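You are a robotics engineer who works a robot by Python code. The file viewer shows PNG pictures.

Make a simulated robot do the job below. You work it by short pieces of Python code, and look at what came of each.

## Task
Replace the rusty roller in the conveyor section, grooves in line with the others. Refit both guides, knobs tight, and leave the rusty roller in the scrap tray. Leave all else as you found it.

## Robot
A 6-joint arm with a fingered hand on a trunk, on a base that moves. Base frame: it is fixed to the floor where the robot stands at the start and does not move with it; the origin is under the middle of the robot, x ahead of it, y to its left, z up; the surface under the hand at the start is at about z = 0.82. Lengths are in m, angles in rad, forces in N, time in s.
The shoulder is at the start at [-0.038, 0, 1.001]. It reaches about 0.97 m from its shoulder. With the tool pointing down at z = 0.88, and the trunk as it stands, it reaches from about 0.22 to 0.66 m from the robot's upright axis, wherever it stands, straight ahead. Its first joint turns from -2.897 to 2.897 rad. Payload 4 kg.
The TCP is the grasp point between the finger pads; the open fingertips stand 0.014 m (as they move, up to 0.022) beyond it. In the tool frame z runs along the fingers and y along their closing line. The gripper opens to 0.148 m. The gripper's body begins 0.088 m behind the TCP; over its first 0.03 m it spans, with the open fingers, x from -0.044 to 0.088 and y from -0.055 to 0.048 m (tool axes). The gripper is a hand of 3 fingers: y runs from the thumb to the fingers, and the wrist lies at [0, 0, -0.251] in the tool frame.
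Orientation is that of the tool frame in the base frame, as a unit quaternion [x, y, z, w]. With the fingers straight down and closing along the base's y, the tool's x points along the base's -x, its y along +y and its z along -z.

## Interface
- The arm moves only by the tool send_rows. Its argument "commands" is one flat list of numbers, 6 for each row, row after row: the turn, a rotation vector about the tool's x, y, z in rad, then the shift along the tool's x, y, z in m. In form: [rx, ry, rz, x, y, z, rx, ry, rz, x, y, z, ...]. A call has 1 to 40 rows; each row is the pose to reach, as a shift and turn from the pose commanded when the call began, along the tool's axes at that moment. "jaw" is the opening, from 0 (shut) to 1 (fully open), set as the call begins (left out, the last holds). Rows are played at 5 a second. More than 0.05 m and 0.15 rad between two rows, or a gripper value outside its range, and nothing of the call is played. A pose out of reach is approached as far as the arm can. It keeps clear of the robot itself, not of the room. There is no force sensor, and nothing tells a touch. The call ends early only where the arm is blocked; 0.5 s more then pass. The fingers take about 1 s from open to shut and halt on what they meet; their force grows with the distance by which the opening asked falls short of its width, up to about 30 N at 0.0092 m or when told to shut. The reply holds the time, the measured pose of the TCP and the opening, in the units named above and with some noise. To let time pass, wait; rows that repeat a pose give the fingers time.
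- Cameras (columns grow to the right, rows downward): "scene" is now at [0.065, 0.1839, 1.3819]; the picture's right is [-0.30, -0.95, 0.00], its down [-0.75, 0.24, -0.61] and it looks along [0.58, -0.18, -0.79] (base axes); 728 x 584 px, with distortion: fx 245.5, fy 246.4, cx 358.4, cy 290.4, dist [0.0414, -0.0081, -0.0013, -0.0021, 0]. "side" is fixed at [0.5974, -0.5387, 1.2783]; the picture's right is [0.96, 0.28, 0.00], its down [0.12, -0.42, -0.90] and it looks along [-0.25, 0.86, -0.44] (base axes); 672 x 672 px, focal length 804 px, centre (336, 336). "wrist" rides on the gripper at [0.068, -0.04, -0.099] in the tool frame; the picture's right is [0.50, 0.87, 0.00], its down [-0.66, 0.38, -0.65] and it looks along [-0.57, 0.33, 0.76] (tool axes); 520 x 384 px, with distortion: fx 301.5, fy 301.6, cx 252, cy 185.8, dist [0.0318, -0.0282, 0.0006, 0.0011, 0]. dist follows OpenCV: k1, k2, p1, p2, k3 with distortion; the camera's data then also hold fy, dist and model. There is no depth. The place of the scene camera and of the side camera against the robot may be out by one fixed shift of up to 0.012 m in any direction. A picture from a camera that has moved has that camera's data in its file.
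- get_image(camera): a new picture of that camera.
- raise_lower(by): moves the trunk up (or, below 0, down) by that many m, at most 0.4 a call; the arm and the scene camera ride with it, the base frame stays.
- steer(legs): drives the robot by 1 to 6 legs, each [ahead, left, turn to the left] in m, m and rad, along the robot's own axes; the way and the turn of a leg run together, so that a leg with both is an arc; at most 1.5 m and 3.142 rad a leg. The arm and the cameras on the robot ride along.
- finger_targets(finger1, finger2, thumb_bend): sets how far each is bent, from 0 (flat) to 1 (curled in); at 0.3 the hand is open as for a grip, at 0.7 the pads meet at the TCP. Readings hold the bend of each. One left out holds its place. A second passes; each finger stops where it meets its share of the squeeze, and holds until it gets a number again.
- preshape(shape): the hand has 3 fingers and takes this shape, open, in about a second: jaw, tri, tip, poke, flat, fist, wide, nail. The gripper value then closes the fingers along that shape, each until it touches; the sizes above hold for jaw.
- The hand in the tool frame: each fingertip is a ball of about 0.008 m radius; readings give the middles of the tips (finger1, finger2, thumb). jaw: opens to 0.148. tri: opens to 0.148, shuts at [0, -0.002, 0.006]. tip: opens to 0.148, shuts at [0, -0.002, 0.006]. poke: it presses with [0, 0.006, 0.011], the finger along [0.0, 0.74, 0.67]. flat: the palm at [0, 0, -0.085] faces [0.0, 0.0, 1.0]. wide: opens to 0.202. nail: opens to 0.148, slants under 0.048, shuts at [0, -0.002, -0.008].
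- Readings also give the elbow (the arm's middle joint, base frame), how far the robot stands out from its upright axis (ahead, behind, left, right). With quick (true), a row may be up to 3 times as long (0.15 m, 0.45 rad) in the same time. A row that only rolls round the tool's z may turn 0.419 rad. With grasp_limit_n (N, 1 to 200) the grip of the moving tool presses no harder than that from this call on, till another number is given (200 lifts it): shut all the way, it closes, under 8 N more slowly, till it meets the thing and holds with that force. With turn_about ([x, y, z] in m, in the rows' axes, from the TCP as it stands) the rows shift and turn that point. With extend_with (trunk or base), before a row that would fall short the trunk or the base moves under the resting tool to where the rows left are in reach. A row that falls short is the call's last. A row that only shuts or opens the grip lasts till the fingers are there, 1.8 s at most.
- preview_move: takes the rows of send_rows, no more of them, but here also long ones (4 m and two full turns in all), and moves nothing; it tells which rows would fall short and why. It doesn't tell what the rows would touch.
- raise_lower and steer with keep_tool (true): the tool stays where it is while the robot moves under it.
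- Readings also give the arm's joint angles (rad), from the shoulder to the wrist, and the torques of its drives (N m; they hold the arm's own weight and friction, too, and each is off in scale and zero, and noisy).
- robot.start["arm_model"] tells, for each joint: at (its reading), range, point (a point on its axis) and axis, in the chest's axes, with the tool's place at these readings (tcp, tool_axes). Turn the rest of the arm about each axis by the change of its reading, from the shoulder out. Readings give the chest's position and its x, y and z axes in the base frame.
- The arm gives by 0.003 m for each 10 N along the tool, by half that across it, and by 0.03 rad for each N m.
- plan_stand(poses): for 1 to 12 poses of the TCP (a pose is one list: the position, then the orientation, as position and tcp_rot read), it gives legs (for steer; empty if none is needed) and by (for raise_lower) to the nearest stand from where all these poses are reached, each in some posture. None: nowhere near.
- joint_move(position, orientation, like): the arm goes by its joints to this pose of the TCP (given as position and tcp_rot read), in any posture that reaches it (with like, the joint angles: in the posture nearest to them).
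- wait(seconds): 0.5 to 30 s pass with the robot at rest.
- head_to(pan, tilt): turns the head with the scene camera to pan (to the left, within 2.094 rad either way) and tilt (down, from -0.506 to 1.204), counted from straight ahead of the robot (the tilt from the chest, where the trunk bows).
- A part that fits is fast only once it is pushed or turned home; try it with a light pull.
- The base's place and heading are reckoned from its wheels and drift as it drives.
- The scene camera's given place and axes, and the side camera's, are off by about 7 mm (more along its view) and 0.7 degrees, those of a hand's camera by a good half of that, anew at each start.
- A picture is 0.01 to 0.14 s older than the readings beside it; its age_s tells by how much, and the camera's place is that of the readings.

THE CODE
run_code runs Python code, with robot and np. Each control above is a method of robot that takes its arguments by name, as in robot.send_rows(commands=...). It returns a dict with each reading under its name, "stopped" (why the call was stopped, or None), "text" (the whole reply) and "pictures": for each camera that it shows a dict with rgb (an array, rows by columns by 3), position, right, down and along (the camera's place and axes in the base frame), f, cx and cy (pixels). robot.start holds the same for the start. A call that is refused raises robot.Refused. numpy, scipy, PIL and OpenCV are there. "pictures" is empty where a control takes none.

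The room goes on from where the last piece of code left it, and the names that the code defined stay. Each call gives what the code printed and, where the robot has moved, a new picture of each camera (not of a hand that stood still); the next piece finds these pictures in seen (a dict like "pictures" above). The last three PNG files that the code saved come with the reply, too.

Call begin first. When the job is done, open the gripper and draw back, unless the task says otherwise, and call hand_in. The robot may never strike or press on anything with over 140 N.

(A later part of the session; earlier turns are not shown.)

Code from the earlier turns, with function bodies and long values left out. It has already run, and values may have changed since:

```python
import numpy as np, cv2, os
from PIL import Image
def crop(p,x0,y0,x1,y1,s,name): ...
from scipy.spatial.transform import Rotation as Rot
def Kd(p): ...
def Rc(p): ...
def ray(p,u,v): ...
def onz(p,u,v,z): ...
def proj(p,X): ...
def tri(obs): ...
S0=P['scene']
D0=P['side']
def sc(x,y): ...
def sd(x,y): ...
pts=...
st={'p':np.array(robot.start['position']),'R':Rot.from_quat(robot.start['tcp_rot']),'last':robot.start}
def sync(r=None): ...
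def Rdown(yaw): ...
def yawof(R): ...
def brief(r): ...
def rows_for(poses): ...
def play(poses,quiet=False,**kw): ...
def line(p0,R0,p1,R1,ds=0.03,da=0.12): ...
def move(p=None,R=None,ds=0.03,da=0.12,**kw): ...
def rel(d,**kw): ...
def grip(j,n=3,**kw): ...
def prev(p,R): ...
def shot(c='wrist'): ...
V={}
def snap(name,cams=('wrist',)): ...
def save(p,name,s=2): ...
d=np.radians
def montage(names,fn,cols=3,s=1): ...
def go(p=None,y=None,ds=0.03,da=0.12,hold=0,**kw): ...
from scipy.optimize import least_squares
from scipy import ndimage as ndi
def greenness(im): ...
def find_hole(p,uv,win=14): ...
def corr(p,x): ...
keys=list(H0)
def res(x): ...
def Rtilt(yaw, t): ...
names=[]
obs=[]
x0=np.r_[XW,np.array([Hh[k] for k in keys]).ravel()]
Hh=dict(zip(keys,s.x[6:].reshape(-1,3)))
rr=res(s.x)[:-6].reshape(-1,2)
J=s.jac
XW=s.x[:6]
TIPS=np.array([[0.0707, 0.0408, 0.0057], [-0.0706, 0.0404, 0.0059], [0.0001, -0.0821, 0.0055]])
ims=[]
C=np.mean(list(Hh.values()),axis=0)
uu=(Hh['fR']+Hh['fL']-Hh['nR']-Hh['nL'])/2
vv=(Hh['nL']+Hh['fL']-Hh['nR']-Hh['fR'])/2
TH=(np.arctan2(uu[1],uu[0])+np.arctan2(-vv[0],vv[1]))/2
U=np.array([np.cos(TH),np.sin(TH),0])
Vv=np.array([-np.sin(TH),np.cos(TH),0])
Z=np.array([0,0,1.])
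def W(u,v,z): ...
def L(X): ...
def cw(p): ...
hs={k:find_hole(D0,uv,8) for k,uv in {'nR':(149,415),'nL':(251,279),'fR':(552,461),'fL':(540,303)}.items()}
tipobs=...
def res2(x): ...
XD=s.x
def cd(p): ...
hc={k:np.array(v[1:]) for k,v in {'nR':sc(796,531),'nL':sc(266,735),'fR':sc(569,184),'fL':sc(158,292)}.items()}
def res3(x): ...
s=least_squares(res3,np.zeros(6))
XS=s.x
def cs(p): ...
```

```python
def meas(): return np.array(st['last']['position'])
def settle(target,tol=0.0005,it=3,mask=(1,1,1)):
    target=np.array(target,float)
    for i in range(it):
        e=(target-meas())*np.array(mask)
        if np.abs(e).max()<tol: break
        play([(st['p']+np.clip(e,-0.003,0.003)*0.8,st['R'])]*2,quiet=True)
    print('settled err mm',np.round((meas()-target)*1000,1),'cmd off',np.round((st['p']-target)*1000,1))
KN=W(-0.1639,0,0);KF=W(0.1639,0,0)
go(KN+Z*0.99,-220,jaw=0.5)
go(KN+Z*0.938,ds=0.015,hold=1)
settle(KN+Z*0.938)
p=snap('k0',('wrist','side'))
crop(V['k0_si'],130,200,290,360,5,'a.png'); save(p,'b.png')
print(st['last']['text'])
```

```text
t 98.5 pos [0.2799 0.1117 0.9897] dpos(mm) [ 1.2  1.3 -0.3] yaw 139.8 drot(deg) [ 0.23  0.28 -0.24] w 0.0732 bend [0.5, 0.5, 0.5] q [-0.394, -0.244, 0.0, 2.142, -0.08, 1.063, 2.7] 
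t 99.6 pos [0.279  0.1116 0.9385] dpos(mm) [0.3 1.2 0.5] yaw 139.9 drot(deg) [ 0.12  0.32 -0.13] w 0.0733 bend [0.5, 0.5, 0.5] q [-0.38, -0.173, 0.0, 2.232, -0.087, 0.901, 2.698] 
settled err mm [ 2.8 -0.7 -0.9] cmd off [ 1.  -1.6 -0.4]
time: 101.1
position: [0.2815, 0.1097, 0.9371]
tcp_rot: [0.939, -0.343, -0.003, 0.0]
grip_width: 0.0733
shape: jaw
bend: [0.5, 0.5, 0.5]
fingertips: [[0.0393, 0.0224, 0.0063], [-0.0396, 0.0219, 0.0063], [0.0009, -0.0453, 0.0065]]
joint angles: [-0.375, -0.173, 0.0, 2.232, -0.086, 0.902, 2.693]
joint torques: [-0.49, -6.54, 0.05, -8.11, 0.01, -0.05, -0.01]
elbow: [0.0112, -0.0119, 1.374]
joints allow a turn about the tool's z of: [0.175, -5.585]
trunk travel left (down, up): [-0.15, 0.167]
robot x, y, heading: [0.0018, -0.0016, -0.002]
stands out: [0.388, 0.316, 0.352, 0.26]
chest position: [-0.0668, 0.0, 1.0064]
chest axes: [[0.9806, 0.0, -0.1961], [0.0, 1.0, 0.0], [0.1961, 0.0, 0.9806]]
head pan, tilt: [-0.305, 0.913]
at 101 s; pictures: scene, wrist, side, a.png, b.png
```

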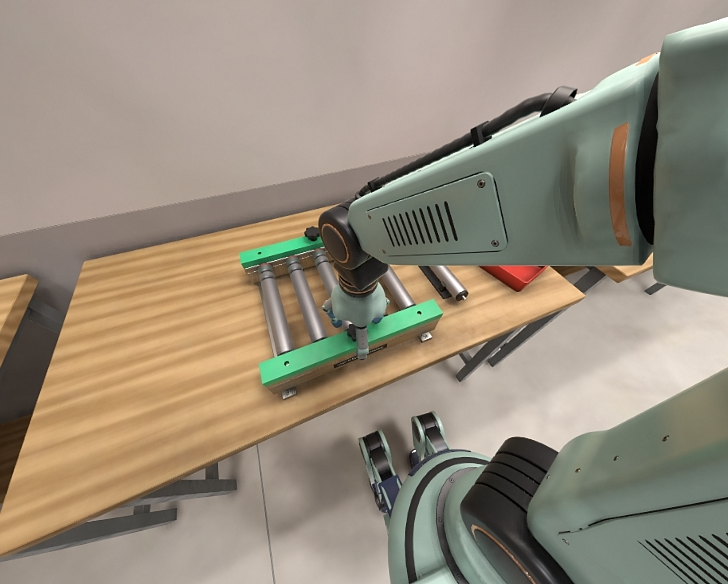

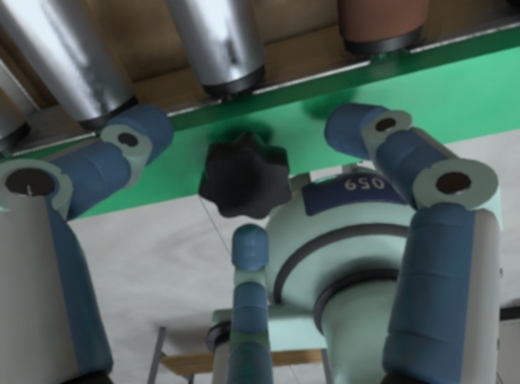

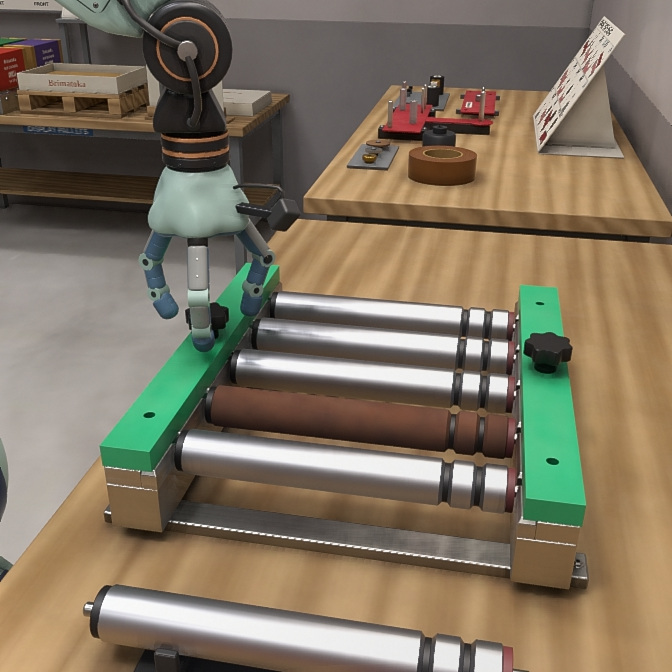

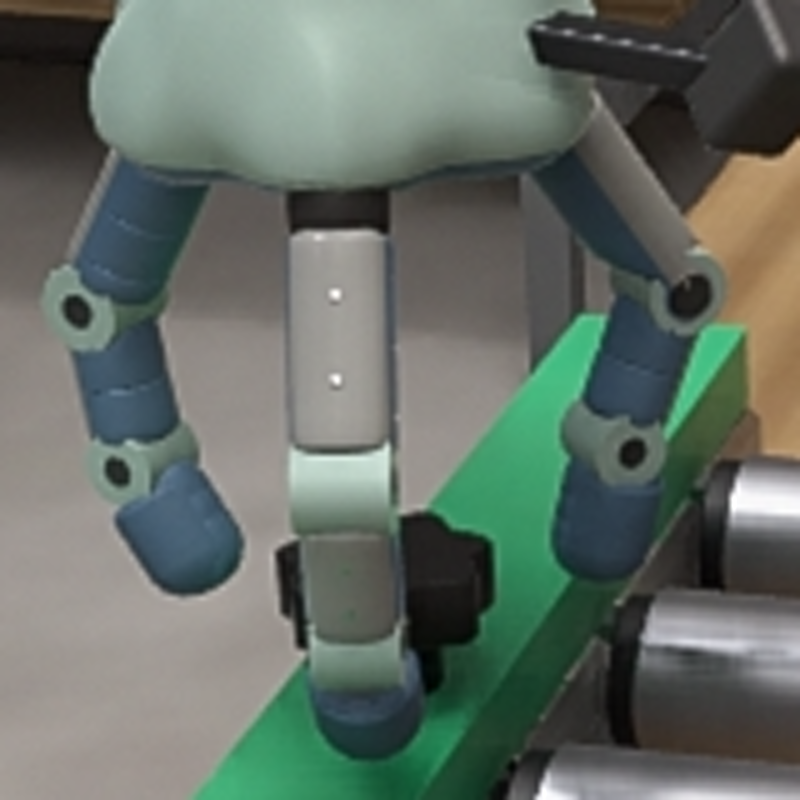

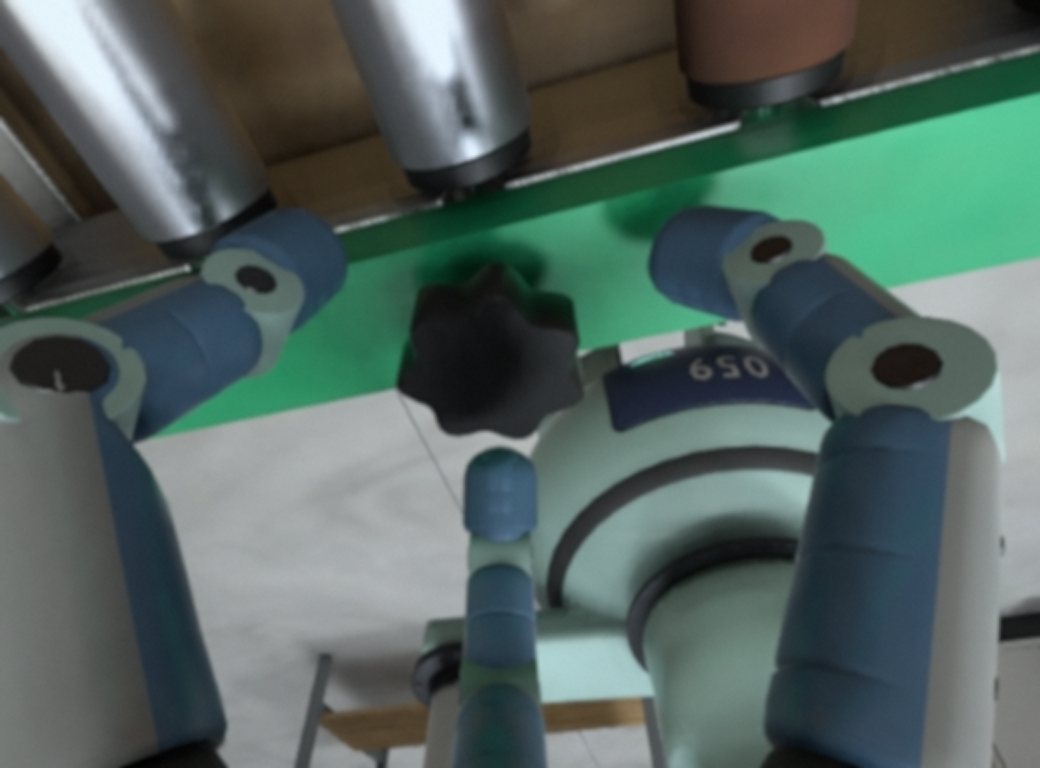

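```python
T=KN+Z*0.938
for i in range(5):
    r=robot.wait(seconds=0.5); print(np.round((np.array(r['position'])-T)*1000,1),r['joint angles'],r['joint torques'])
print('back to nominal')
for i in range(4):
    r=play([(T,st['R'])]*2,quiet=True); print(np.round((np.array(r['position'])-T)*1000,1),r['joint angles'],r['joint torques'])
```

```text
[ 2.8 -0.6 -0.9] [-0.375, -0.173, 0.0, 2.232, -0.086, 0.901, 2.693] [-0.68, -6.92, 0.13, -7.8, -0.04, -0.1, 0.01]
[ 2.7 -0.6 -0.9] [-0.375, -0.173, 0.0, 2.232, -0.086, 0.902, 2.693] [-0.61, -6.78, 0.1, -7.87, -0.04, -0.07, 0.02]
[ 2.7 -0.7 -0.9] [-0.375, -0.173, 0.0, 2.232, -0.086, 0.902, 2.693] [-0.74, -6.77, 0.04, -7.85, -0.05, -0.11, 0.01]
[ 2.7 -0.7 -0.9] [-0.375, -0.173, 0.0, 2.232, -0.086, 0.902, 2.693] [-0.65, -6.79, 0.15, -7.81, -0.04, -0.12, 0.0]
[ 2.7 -0.7 -0.9] [-0.375, -0.173, 0.0, 2.232, -0.086, 0.902, 2.693] [-0.65, -6.75, 0.11, -7.77, -0.04, -0.1, 0.0]
back to nominal
[ 0.6  0.6 -0.8] [-0.38, -0.173, 0.0, 2.232, -0.087, 0.902, 2.698] [-0.35, -6.98, -0.14, -7.76, 0.04, -0.09, -0.01]
[ 0.7  0.5 -0.8] [-0.38, -0.173, 0.0, 2.232, -0.087, 0.902, 2.698] [-0.67, -6.75, 0.06, -7.82, -0.06, -0.11, 0.0]
[ 0.7  0.5 -0.8] [-0.38, -0.173, 0.0, 2.232, -0.087, 0.902, 2.698] [-0.72, -6.68, 0.06, -7.88, -0.02, -0.08, 0.01]
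[ 0.7  0.5 -0.8] [-0.38, -0.173, 0.0, 2.232, -0.087, 0.902, 2.698] [-0.63, -6.8, -0.06, -7.77, -0.05, -0.12, 0.0]
at 106 s; pictures: scene, wrist, side
```

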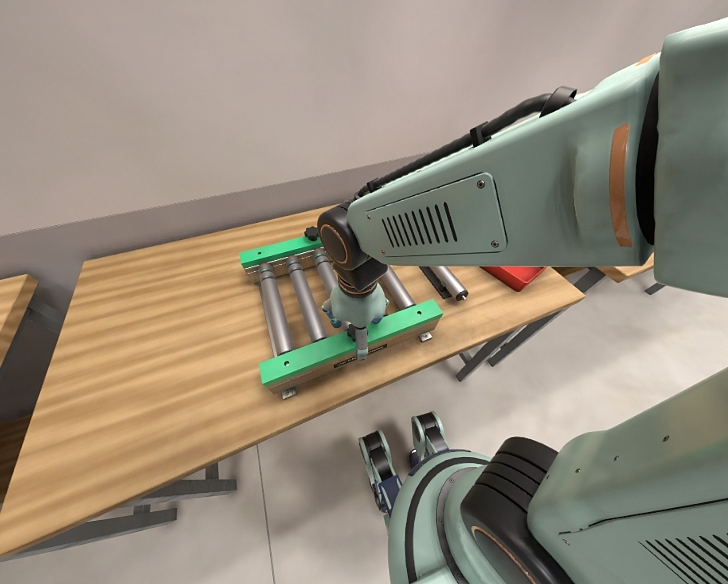

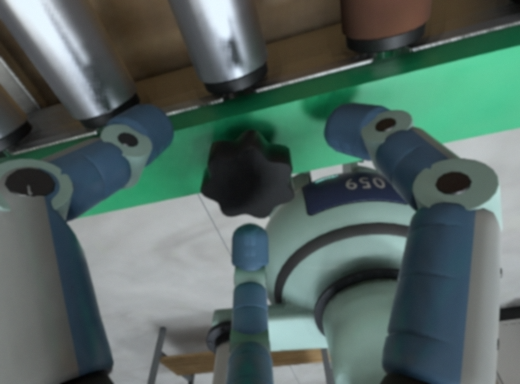

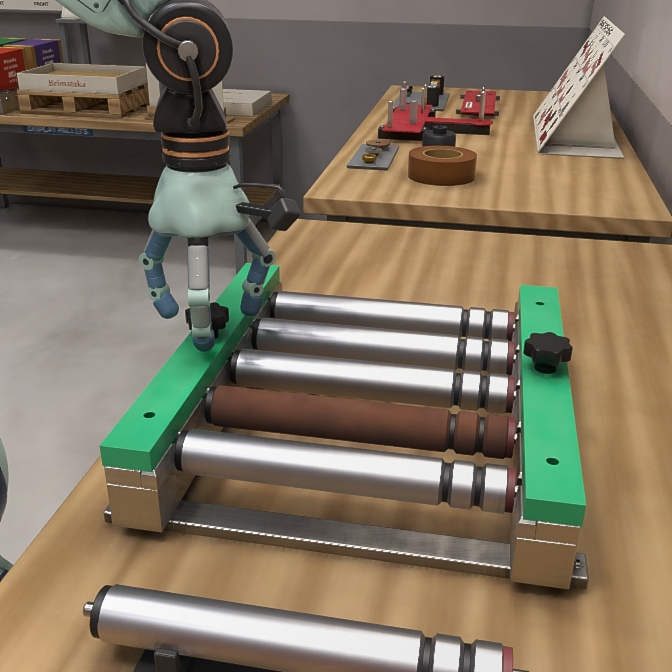

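```python
for ax in [Vv,U]:
  for s_ in [0.5,1,1.5,2,2.5,3,2.5,2,1.5,1,0.5,0,-0.5,-1,-1.5,-2,0]:
    r=play([(T+ax*s_/1000,st['R'])]*1,quiet=True); print(s_,np.round((L(r['position'])-L(T))*1000,1),r['joint angles'])
```

```text
0.5 [-0.2  0.6 -0.8] [-0.382, -0.175, 0.0, 2.236, -0.087, 0.901, 2.702]
1 [-0.8  1.5  0.5] [-0.386, -0.173, 0.0, 2.234, -0.089, 0.902, 2.704]
1.5 [-0.8  1.4  0.5] [-0.386, -0.173, 0.0, 2.234, -0.087, 0.902, 2.704]
2 [ 0.4  3.  -1.1] [-0.389, -0.171, 0.0, 2.232, -0.089, 0.902, 2.707]
2.5 [-1.   2.5  0. ] [-0.389, -0.173, 0.0, 2.234, -0.089, 0.902, 2.709]
3 [-0.1  5.2 -1. ] [-0.393, -0.171, 0.0, 2.231, -0.089, 0.902, 2.712]
2.5 [ 0.   2.9 -0.3] [-0.389, -0.173, 0.0, 2.232, -0.089, 0.902, 2.709]
2 [ 0.   2.9 -0.3] [-0.389, -0.173, 0.0, 2.232, -0.089, 0.902, 2.709]
1.5 [-0.4  2.   0. ] [-0.387, -0.175, 0.0, 2.234, -0.087, 0.901, 2.705]
1 [-0.4  2.   0. ] [-0.387, -0.175, 0.0, 2.234, -0.089, 0.902, 2.705]
0.5 [-0.3  0.9  0. ] [-0.382, -0.175, 0.0, 2.234, -0.087, 0.902, 2.698]
0 [-0.2  1.   0. ] [-0.382, -0.175, 0.0, 2.234, -0.087, 0.902, 2.7]
-0.5 [-1.1 -0.4 -0.4] [-0.379, -0.176, 0.0, 2.236, -0.086, 0.901, 2.697]
-1 [-1.1 -0.4 -0.4] [-0.379, -0.176, 0.0, 2.236, -0.087, 0.901, 2.697]
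-1.5 [ 0.3 -1.1 -0.5] [-0.374, -0.176, 0.0, 2.236, -0.086, 0.902, 2.691]
-2 [ 0.3 -1.  -0.5] [-0.375, -0.175, 0.0, 2.236, -0.086, 0.902, 2.691]
0 [ 0.1 -0.9 -0.8] [-0.38, -0.176, 0.0, 2.236, -0.087, 0.902, 2.698]
0.5 [1.  0.  0.4] [-0.38, -0.173, 0.0, 2.232, -0.087, 0.902, 2.697]
1 [ 0.9 -0.1  0.4] [-0.38, -0.173, 0.0, 2.232, -0.087, 0.902, 2.697]
1.5 [ 1.1 -1.3 -0.6] [-0.377, -0.171, 0.0, 2.231, -0.086, 0.902, 2.695]
2 [ 1.9  2.1 -0.3] [-0.38, -0.169, 0.0, 2.229, -0.087, 0.902, 2.698]
2.5 [ 2.7  0.5 -0.4] [-0.379, -0.168, 0.0, 2.227, -0.086, 0.902, 2.695]
3 [ 2.7  0.5 -0.3] [-0.379, -0.168, 0.0, 2.227, -0.086, 0.902, 2.695]
2.5 [ 2.7  0.5 -0.3] [-0.379, -0.168, 0.0, 2.227, -0.086, 0.902, 2.695]
2 [ 2.5  1.3 -0.4] [-0.38, -0.169, 0.0, 2.229, -0.087, 0.902, 2.698]
1.5 [ 2.5  1.3 -0.4] [-0.38, -0.169, 0.0, 2.229, -0.087, 0.902, 2.698]
1 [ 1.2 -0.3  0. ] [-0.38, -0.171, 0.0, 2.231, -0.087, 0.902, 2.697]
0.5 [0.3 0.5 1.6] [-0.382, -0.173, 0.0, 2.234, -0.087, 0.902, 2.7]
0 [0.4 0.8 0. ] [-0.379, -0.175, 0.0, 2.236, -0.086, 0.902, 2.697]
-0.5 [-1.6  0.3  0.6] [-0.382, -0.176, 0.0, 2.238, -0.087, 0.901, 2.7]
-1 [-1.5  0.3  0.6] [-0.382, -0.176, 0.0, 2.238, -0.087, 0.901, 2.7]
-1.5 [-2.   1.1 -1. ] [-0.384, -0.18, 0.0, 2.239, -0.087, 0.901, 2.702]
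-2 [-1.8  0.2 -0.3] [-0.38, -0.18, 0.0, 2.241, -0.087, 0.901, 2.698]
0 [-2.1  0.2  1.2] [-0.382, -0.178, 0.0, 2.238, -0.087, 0.902, 2.698]
at 120 s; pictures: scene, wrist, side
```

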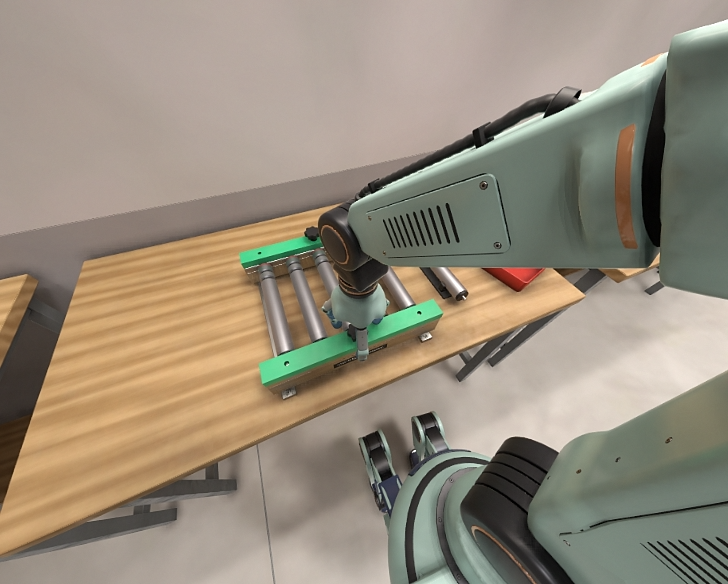

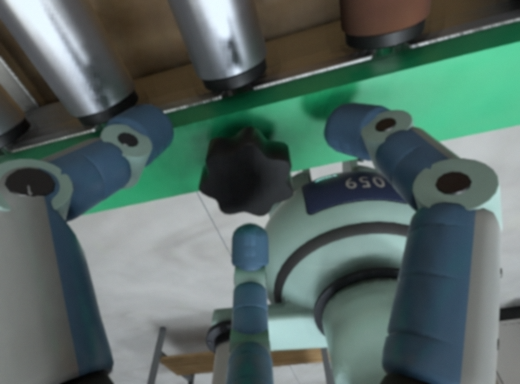

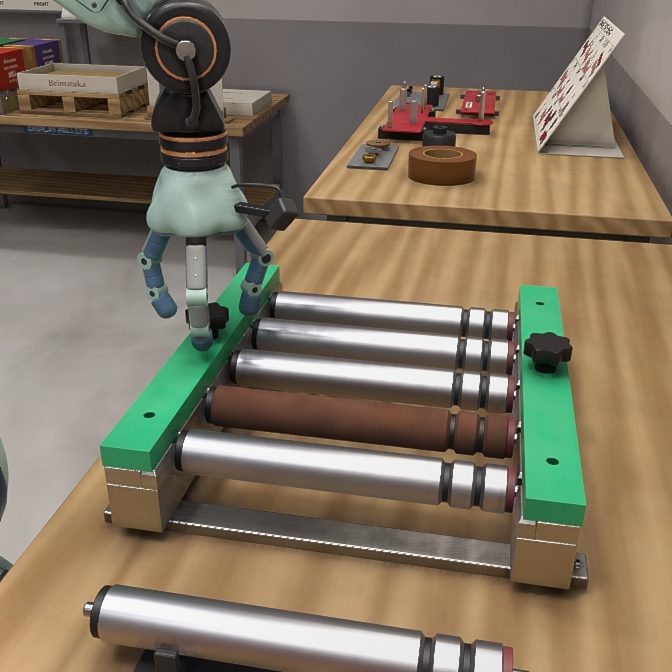

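```python
rng=np.random.default_rng(0);rec=[]
def knob_c(p):
    im=np.asarray(p['rgb']).astype(float)[120:225,190:305]
    g=im.max(axis=2); w=np.clip((62-g)/12,0,1); w[:35]=0
    lab,n=ndi.label(w>0.5); i=np.argmax(np.bincount(lab.ravel())[1:])+1
    return im
ref=None
for i in range(16):
    off=np.r_[rng.uniform(-2,2,2),0]/1000
    r=play([(T+off,st['R'])]*2,quiet=True); p=shot()
    g=cv2.cvtColor(p['rgb'].astype(np.uint8),cv2.COLOR_RGB2GRAY).astype(np.float32)
    if ref is None: ref=g[135:220,195:300].copy()
    m=cv2.matchTemplate(cv2.resize(g[115:240,175:320],None,fx=6,fy=6,interpolation=cv2.INTER_CUBIC),cv2.resize(ref,None,fx=6,fy=6,interpolation=cv2.INTER_CUBIC),cv2.TM_CCOEFF_NORMED)
    y,x=np.unravel_index(m.argmax(),m.shape)
    rec.append((off*1000,(np.array(r['position'])-T)*1000,np.array([x,y])/6-20,r['joint angles']))
cm=np.array([a[0] for a in rec]);rd=np.array([a[1] for a in rec]);px=np.array([a[2] for a in rec]);qq=np.array([a[3] for a in rec])
for nm,A in [('cmd',cm[:,:2]),('read',rd),('joints',qq[:,[0,1,3]])]:
    A=np.c_[A,np.ones(len(A))];co=np.linalg.lstsq(A,px,rcond=None)[0];print(nm,(px-A@co).std(axis=0),co[:-1].ravel())
print((rd-cm).mean(0),(rd-cm).std(0))
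```

```text
cmd [0.4895 0.4686] [ 0.187   1.2383  2.2447 -0.2028]
read [0.5967 0.5801] [ 0.4222  1.0772  1.6716 -0.3667 -0.4504 -0.2919]
joints [0.4248 0.2998] [-501.4512  234.6152  105.2493  174.8421 -281.0724 -224.4825]
[-0.8887  0.5226  0.3125] [0.6089 0.429  0.7474]
at 129 s; pictures: scene, wrist, side
```

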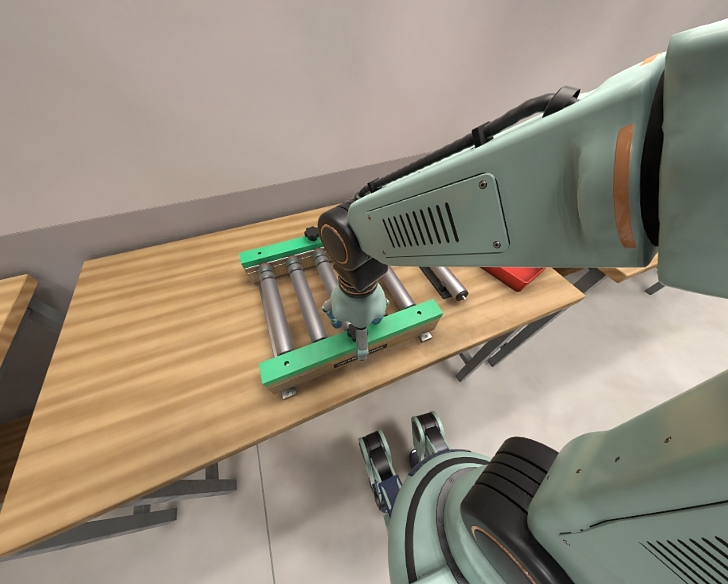

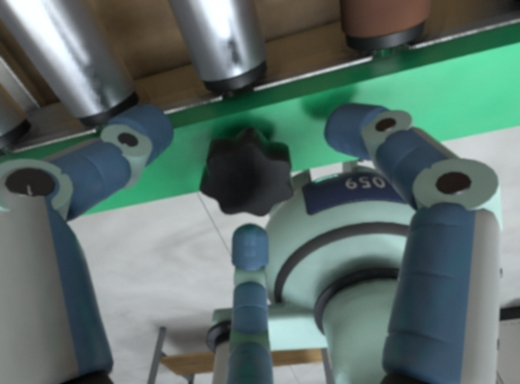

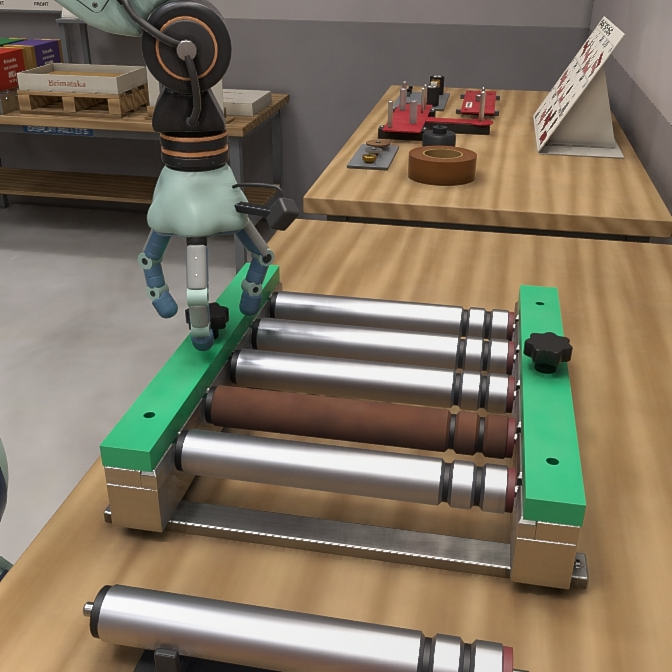

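```python
LOG=[]
_play=play
def play(poses,quiet=False,**kw):
    r=_play(poses,quiet=quiet,**kw)
    LOG.append((st['p'].copy(),np.array(r['position']),(Rot.from_quat(r['tcp_rot'])*st['R'].inv()).as_rotvec()))
    return r
def tq(r=None):
    r=r or st['last']; return r['joint torques']
go(KN+Z*0.9385+np.array([0.0005,-0.0003,0]),quiet=True)
r=grip(0.0,n=4); print(r['fingertips'],tq())
save(snap('k1',('wrist','side')),'a.png')
for k in range(6):
    r=go(None,st['yaw']+5); print(tq(),r['fingertips'])
save(snap('k2',('wrist','side')),'b.png')
```

```text
t 131.4 pos [0.2789 0.11   0.938 ] dpos(mm) [-0.3 -0.1 -0.5] yaw 139.8 drot(deg) [ 0.12  0.32 -0.24] w 0.0367 bend [0.62, 0.61, 0.6] q [-0.38, -0.175, 0.0, 2.236, -0.086, 0.901, 2.698] 
[[0.0204, 0.012, 0.0047], [-0.0221, 0.013, 0.0059], [0.0002, -0.026, 0.0044]] [-0.87, -7.31, 0.11, -7.74, -0.02, 0.39, -0.01]
t 132.4 pos [0.279  0.1099 0.9382] dpos(mm) [-0.2 -0.2 -0.3] yaw 145.0 drot(deg) [ 0.11 -0.03 -0.02] w 0.0367 bend [0.62, 0.61, 0.6] q [-0.382, -0.176, 0.0, 2.238, -0.091, 0.897, 2.613] 
[0.33, -8.51, 0.1, -9.12, -0.52, 0.23, -0.03] [[0.0204, 0.012, 0.0047], [-0.0221, 0.013, 0.0059], [0.0002, -0.026, 0.0044]]
t 133.0 pos [0.2791 0.1099 0.9382] dpos(mm) [-0.1 -0.2 -0.3] yaw 149.9 drot(deg) [ 0.17  0.19 -0.13] w 0.0367 bend [0.62, 0.61, 0.6] q [-0.38, -0.175, 0.0, 2.236, -0.087, 0.901, 2.527] 
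[0.29, -8.3, 0.01, -9.27, -0.48, 0.36, -0.06] [[0.0204, 0.012, 0.0047], [-0.0227, 0.0133, 0.0061], [0.0002, -0.026, 0.0044]]
t 133.5 pos [0.2792 0.1099 0.9382] dpos(mm) [-0.  -0.2 -0.3] yaw 154.9 drot(deg) [ 0.27  0.17 -0.07] w 0.0367 bend [0.62, 0.61, 0.6] q [-0.379, -0.173, 0.0, 2.234, -0.086, 0.902, 2.435] 
[0.37, -8.63, -0.02, -9.25, -0.52, 0.35, -0.01] [[0.0204, 0.012, 0.0047], [-0.0227, 0.0133, 0.0061], [0.0002, -0.026, 0.0044]]
t 134.0 pos [0.2792 0.11   0.9383] dpos(mm) [-0.  -0.1 -0.2] yaw 160.2 drot(deg) [0.29 0.3  0.19] w 0.0367 bend [0.62, 0.61, 0.6] q [-0.379, -0.173, 0.0, 2.234, -0.084, 0.902, 2.342] 
[0.35, -8.13, 0.13, -9.59, -0.56, 0.42, -0.03] [[0.0204, 0.012, 0.0047], [-0.0225, 0.0126, 0.0058], [0.0002, -0.026, 0.0044]]
t 134.5 pos [0.2792 0.1101 0.9383] dpos(mm) [-0.  -0.  -0.2] yaw 164.8 drot(deg) [ 0.13  0.1  -0.17] w 0.0367 bend [0.62, 0.61, 0.6] q [-0.38, -0.175, 0.0, 2.236, -0.089, 0.899, 2.267] 
[0.5, -8.39, 0.07, -9.63, -0.58, 0.37, -0.03] [[0.0204, 0.012, 0.0047], [-0.0222, 0.0128, 0.0047], [0.0002, -0.026, 0.0044]]
t 135.0 pos [0.2793 0.1102 0.9383] dpos(mm) [ 0.1  0.1 -0.2] yaw 170.0 drot(deg) [0.25 0.21 0.02] w 0.0367 bend [0.62, 0.61, 0.6] q [-0.38, -0.175, 0.0, 2.234, -0.087, 0.901, 2.175] 
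[0.45, -8.13, -0.04, -9.51, -0.55, 0.4, -0.02] [[0.0204, 0.012, 0.0047], [-0.0222, 0.0128, 0.0047], [0.0002, -0.026, 0.0044]]
at 135 s; pictures: scene, wrist, side, a.png, b.png
```

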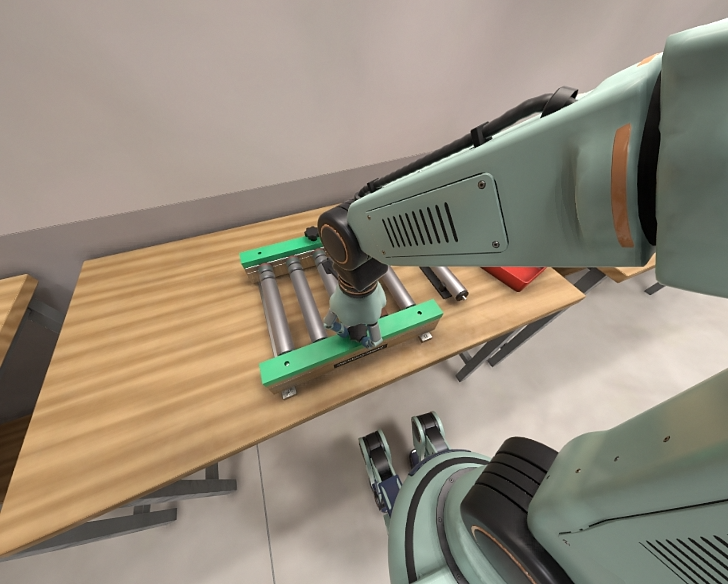

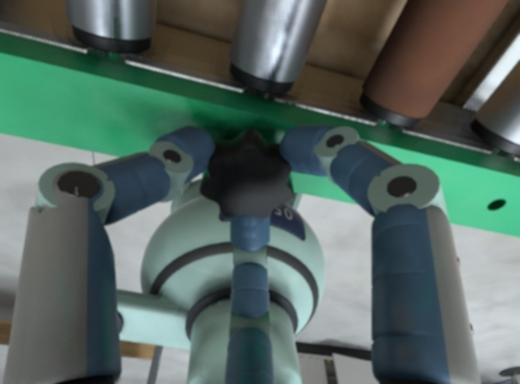

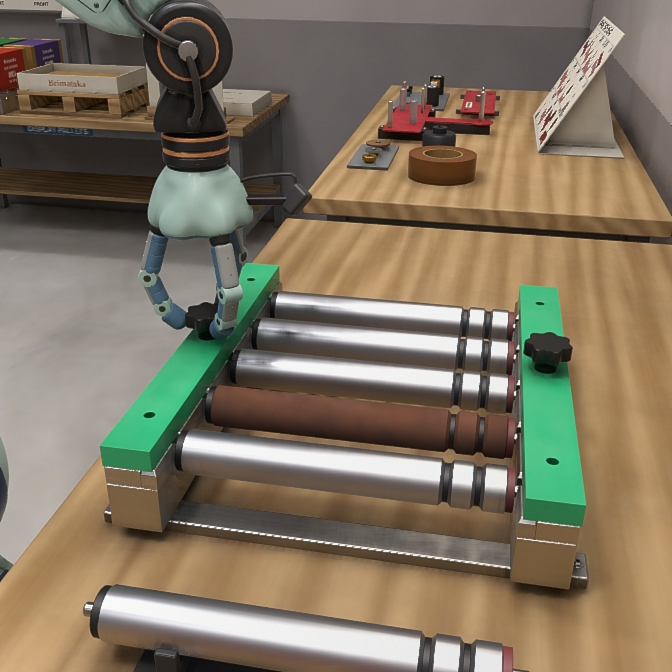

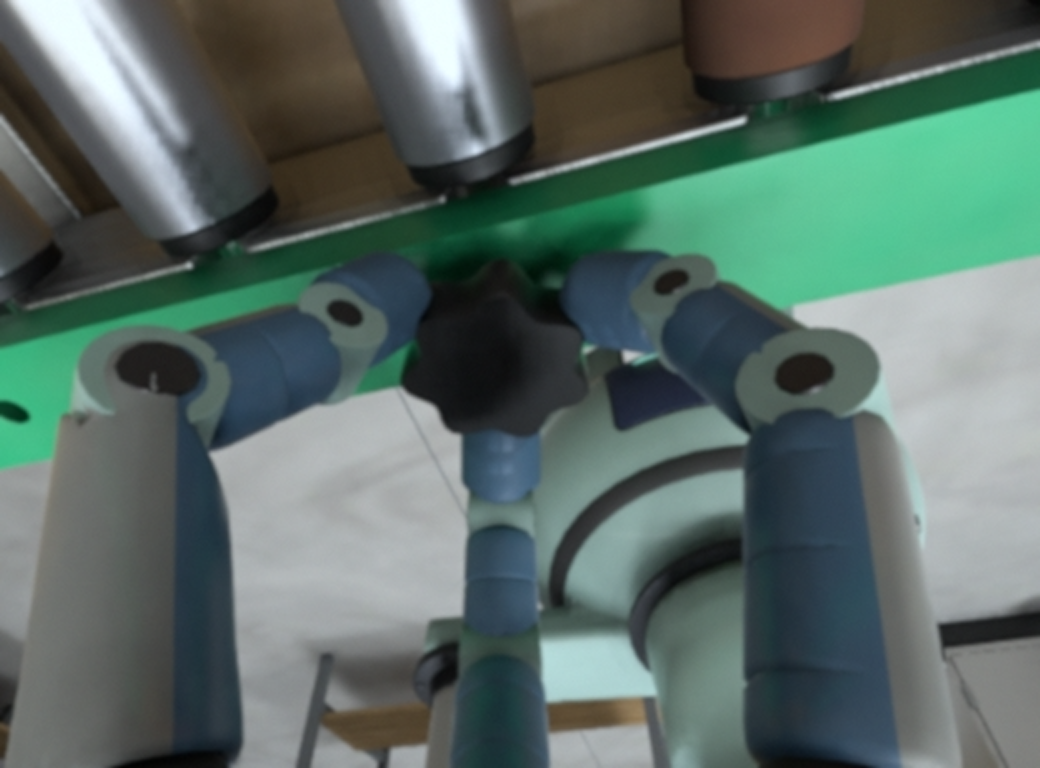

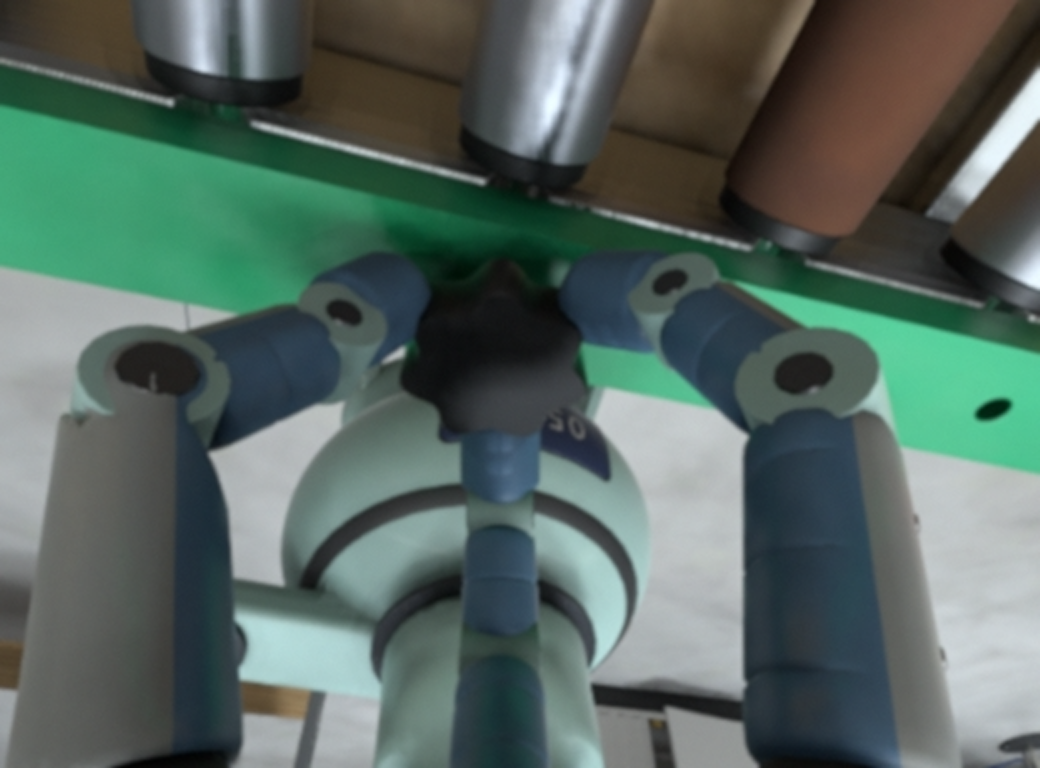

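```python
for k in range(6):
    r=go(None,st['yaw']+48,da=0.2); print(tq(),r['fingertips'])
save(snap('k3',('wrist','side')),'a.png')
def sidecmp(names,box,s,fn):
    x0,y0,x1,y1=box
    ims=[cv2.resize((V[n] if isinstance(n,str) else n)['rgb'].astype(np.uint8)[y0:y1,x0:x1],None,fx=s,fy=s,interpolation=cv2.INTER_CUBIC) for n in names]
    Image.fromarray(np.hstack(ims)).save(fn)
sidecmp([D0,'k2_si','k3_si'],(165,280,250,360),6,'b.png')
```

```text
t 136.4 pos [0.2786 0.1109 0.9378] dpos(mm) [-0.6  0.8 -0.7] yaw -141.9 drot(deg) [0.14 0.29 0.07] w 0.0368 bend [0.62, 0.61, 0.6] q [-0.382, -0.173, 0.0, 2.232, -0.089, 0.904, 1.335] 
[1.2, -8.71, 0.06, -8.56, -1.15, 0.73, -0.05] [[0.0204, 0.012, 0.0047], [-0.0224, 0.0116, 0.0044], [0.0002, -0.026, 0.0044]]
t 137.7 pos [0.2781 0.1113 0.9379] dpos(mm) [-1.1  1.2 -0.6] yaw -94.1 drot(deg) [ 0.09  0.24 -0.13] w 0.0368 bend [0.61, 0.61, 0.6] q [-0.384, -0.173, 0.0, 2.232, -0.089, 0.904, 0.504] 
[1.69, -8.76, 0.07, -9.19, -1.48, 0.29, 0.0] [[0.0213, 0.011, 0.0062], [-0.0222, 0.0121, 0.0049], [0.0002, -0.026, 0.0044]]
t 139.1 pos [0.2776 0.1121 0.9386] dpos(mm) [-1.6  2.   0.1] yaw -46.0 drot(deg) [ 0.18  0.42 -0.01] w 0.0368 bend [0.61, 0.61, 0.6] q [-0.384, -0.175, 0.0, 2.234, -0.087, 0.902, -0.337] 
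[1.8, -7.96, 0.0, -9.05, -1.63, 0.35, -0.01] [[0.0213, 0.011, 0.0062], [-0.0222, 0.0121, 0.0049], [0.0004, -0.0249, 0.0053]]
t 140.5 pos [0.2773 0.1116 0.9388] dpos(mm) [-1.9  1.5  0.3] yaw 1.7 drot(deg) [-0.    0.23 -0.28] w 0.0367 bend [0.61, 0.61, 0.6] q [-0.384, -0.175, 0.0, 2.234, -0.091, 0.904, -1.168] 
[0.66, -8.01, 0.04, -9.89, -1.3, -0.51, -0.01] [[0.0213, 0.011, 0.0062], [-0.0222, 0.0121, 0.0049], [0.0004, -0.0249, 0.0053]]
t 141.9 pos [0.2784 0.1112 0.9371] dpos(mm) [-0.8  1.1 -1.4] yaw 50.1 drot(deg) [0.01 0.26 0.05] w 0.0367 bend [0.61, 0.61, 0.6] q [-0.384, -0.176, 0.0, 2.234, -0.093, 0.906, -2.009] 
[-0.13, -7.71, 0.04, -10.3, -0.57, -0.64, 0.0] [[0.0206, 0.0121, 0.005], [-0.0222, 0.0121, 0.0049], [0.0004, -0.0249, 0.0053]]
t 143.3 pos [0.2791 0.1106 0.9379] dpos(mm) [-0.1  0.5 -0.6] yaw 98.0 drot(deg) [0.08 0.09 0.03] w 0.0367 bend [0.62, 0.6, 0.6] q [-0.384, -0.176, 0.0, 2.234, -0.093, 0.904, -2.848] 
[-0.4, -7.77, 0.04, -9.25, -0.08, -0.11, -0.03] [[0.0211, 0.0134, 0.0057], [-0.024, 0.0127, 0.0057], [-0.0009, -0.0266, 0.0047]]
at 143 s; pictures: scene, wrist, side, a.png, b.png
```

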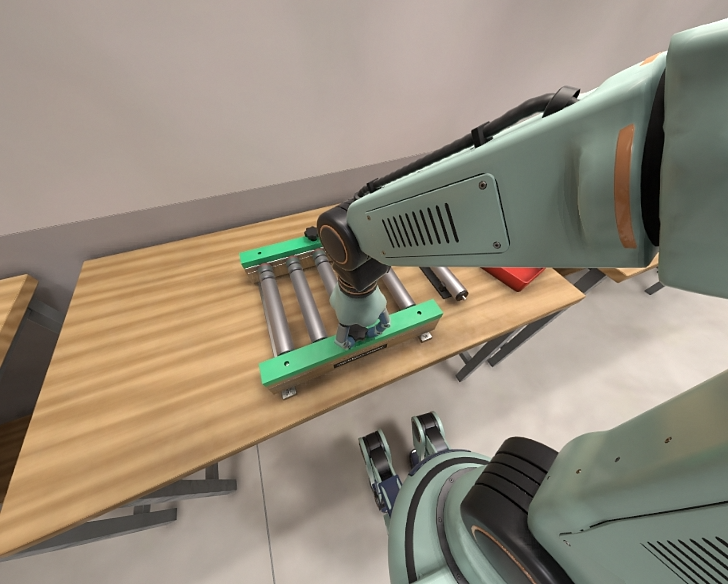

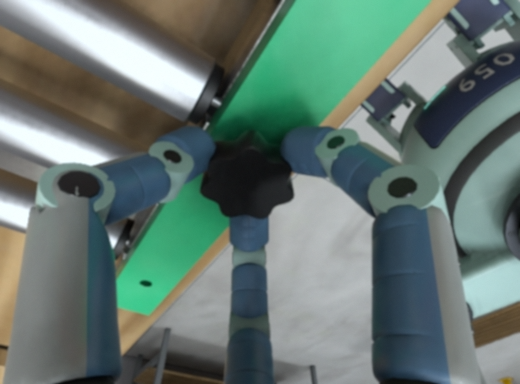

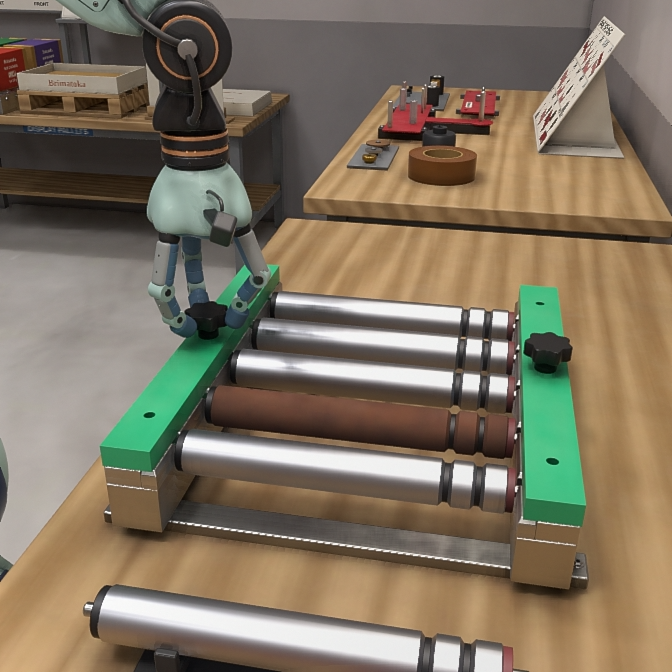

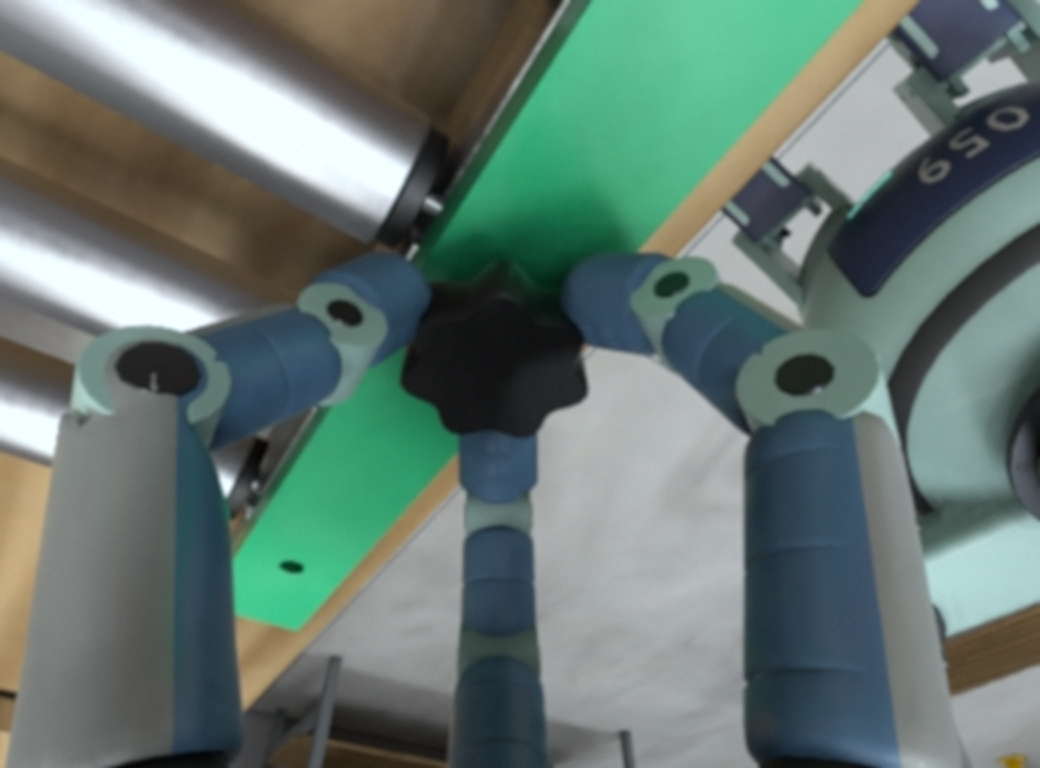

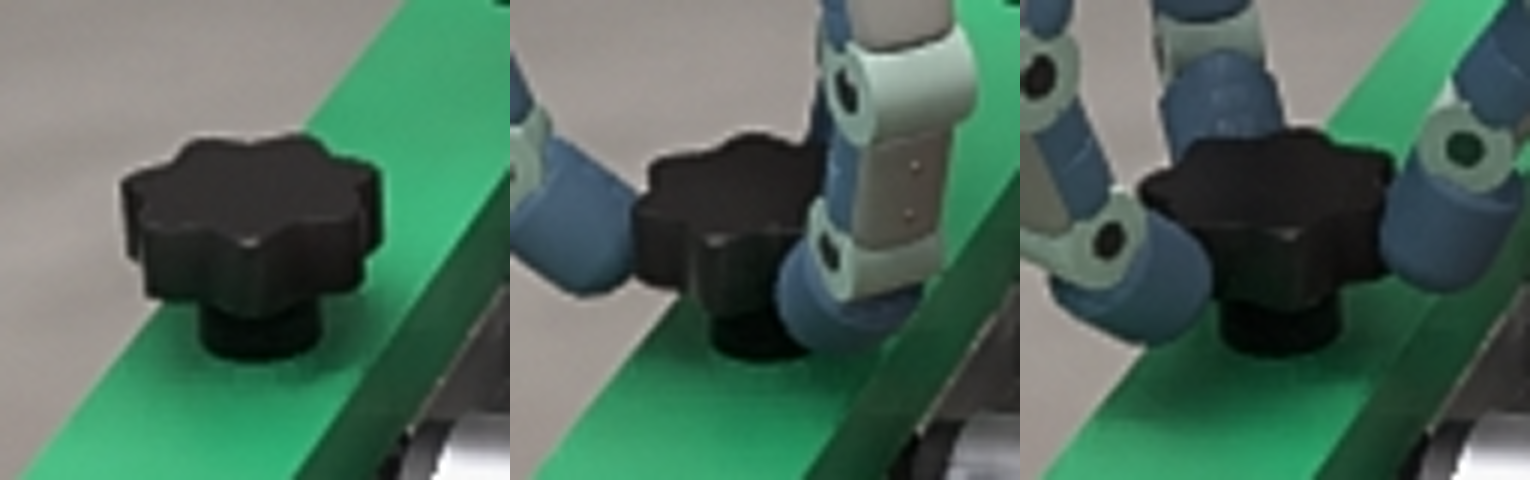

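```python
LOBE=360/7
turned={'n':318.0,'f':0.0}
def pull(dz=0.003):
    p0=st['p'].copy(); t0=np.array(tq()); z0=meas()[2]
    r=go(p0+Z*dz,hold=2,quiet=True); t1=np.array(tq()); z1=meas()[2]
    s_=shot('side')
    print('pull: dz',round((z1-z0)*1000,1),'dtq',np.round(t1-t0,2))
    go(p0,hold=1,quiet=True)
    return s_
def hub_y(p,col,y0,y1):
    g=greenness(p['rgb'])[y0:y1,col-2:col+3].mean(axis=1); G=np.asarray(p['rgb']).astype(float)[y0:y1,col-2:col+3,1].mean(axis=1)
    return np.round(G)
go(st['p']+Z*0.001,quiet=True)
a=pull()
def stroke(key,ang,pitch=0.00125,jaw_open=0.42,**kw):
    grip(jaw_open,n=2,quiet=True)
    go(None,st['yaw']-ang,da=0.4,quiet=True)
    r=grip(0.0,n=3,quiet=True,**kw); print('grip',r['grip_width'],tq())
    r=go(st['p']+Z*pitch*ang/360,st['yaw']+ang,da=0.25,hold=1); print(tq())
    turned[key]+=ang; print('turned',turned)
stroke('n',6*LOBE)
b=snap('k4',('side','wrist'))
c=pull()
sidecmp([D0,a,b,c],(175,280,240,360),6,'b.png')
```

```text
pull: dz 0.2 dtq [-0.24 -2.22  0.01 -2.32  0.    0.04 -0.05]
grip 0.0376 [-1.4, -7.11, 0.18, -7.76, 0.33, 0.35, 0.01]
t 157.9 pos [0.2773 0.11   0.9398] dpos(mm) [-1.9 -0.1 -0.8] yaw 98.4 drot(deg) [0.23 0.26 0.44] w 0.0376 bend [0.62, 0.6, 0.59] q [-0.379, -0.178, 0.0, 2.232, -0.086, 0.909, -2.861] 
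[-2.21, -8.26, 0.07, -10.67, 0.56, -0.49, 0.01]
turned {'n': 626.5714285714286, 'f': 0.0}
pull: dz 0.2 dtq [ 0.26 -0.97 -0.04 -1.81 -0.01  0.01 -0.04]
at 159 s; pictures: scene, wrist, side, b.png
```

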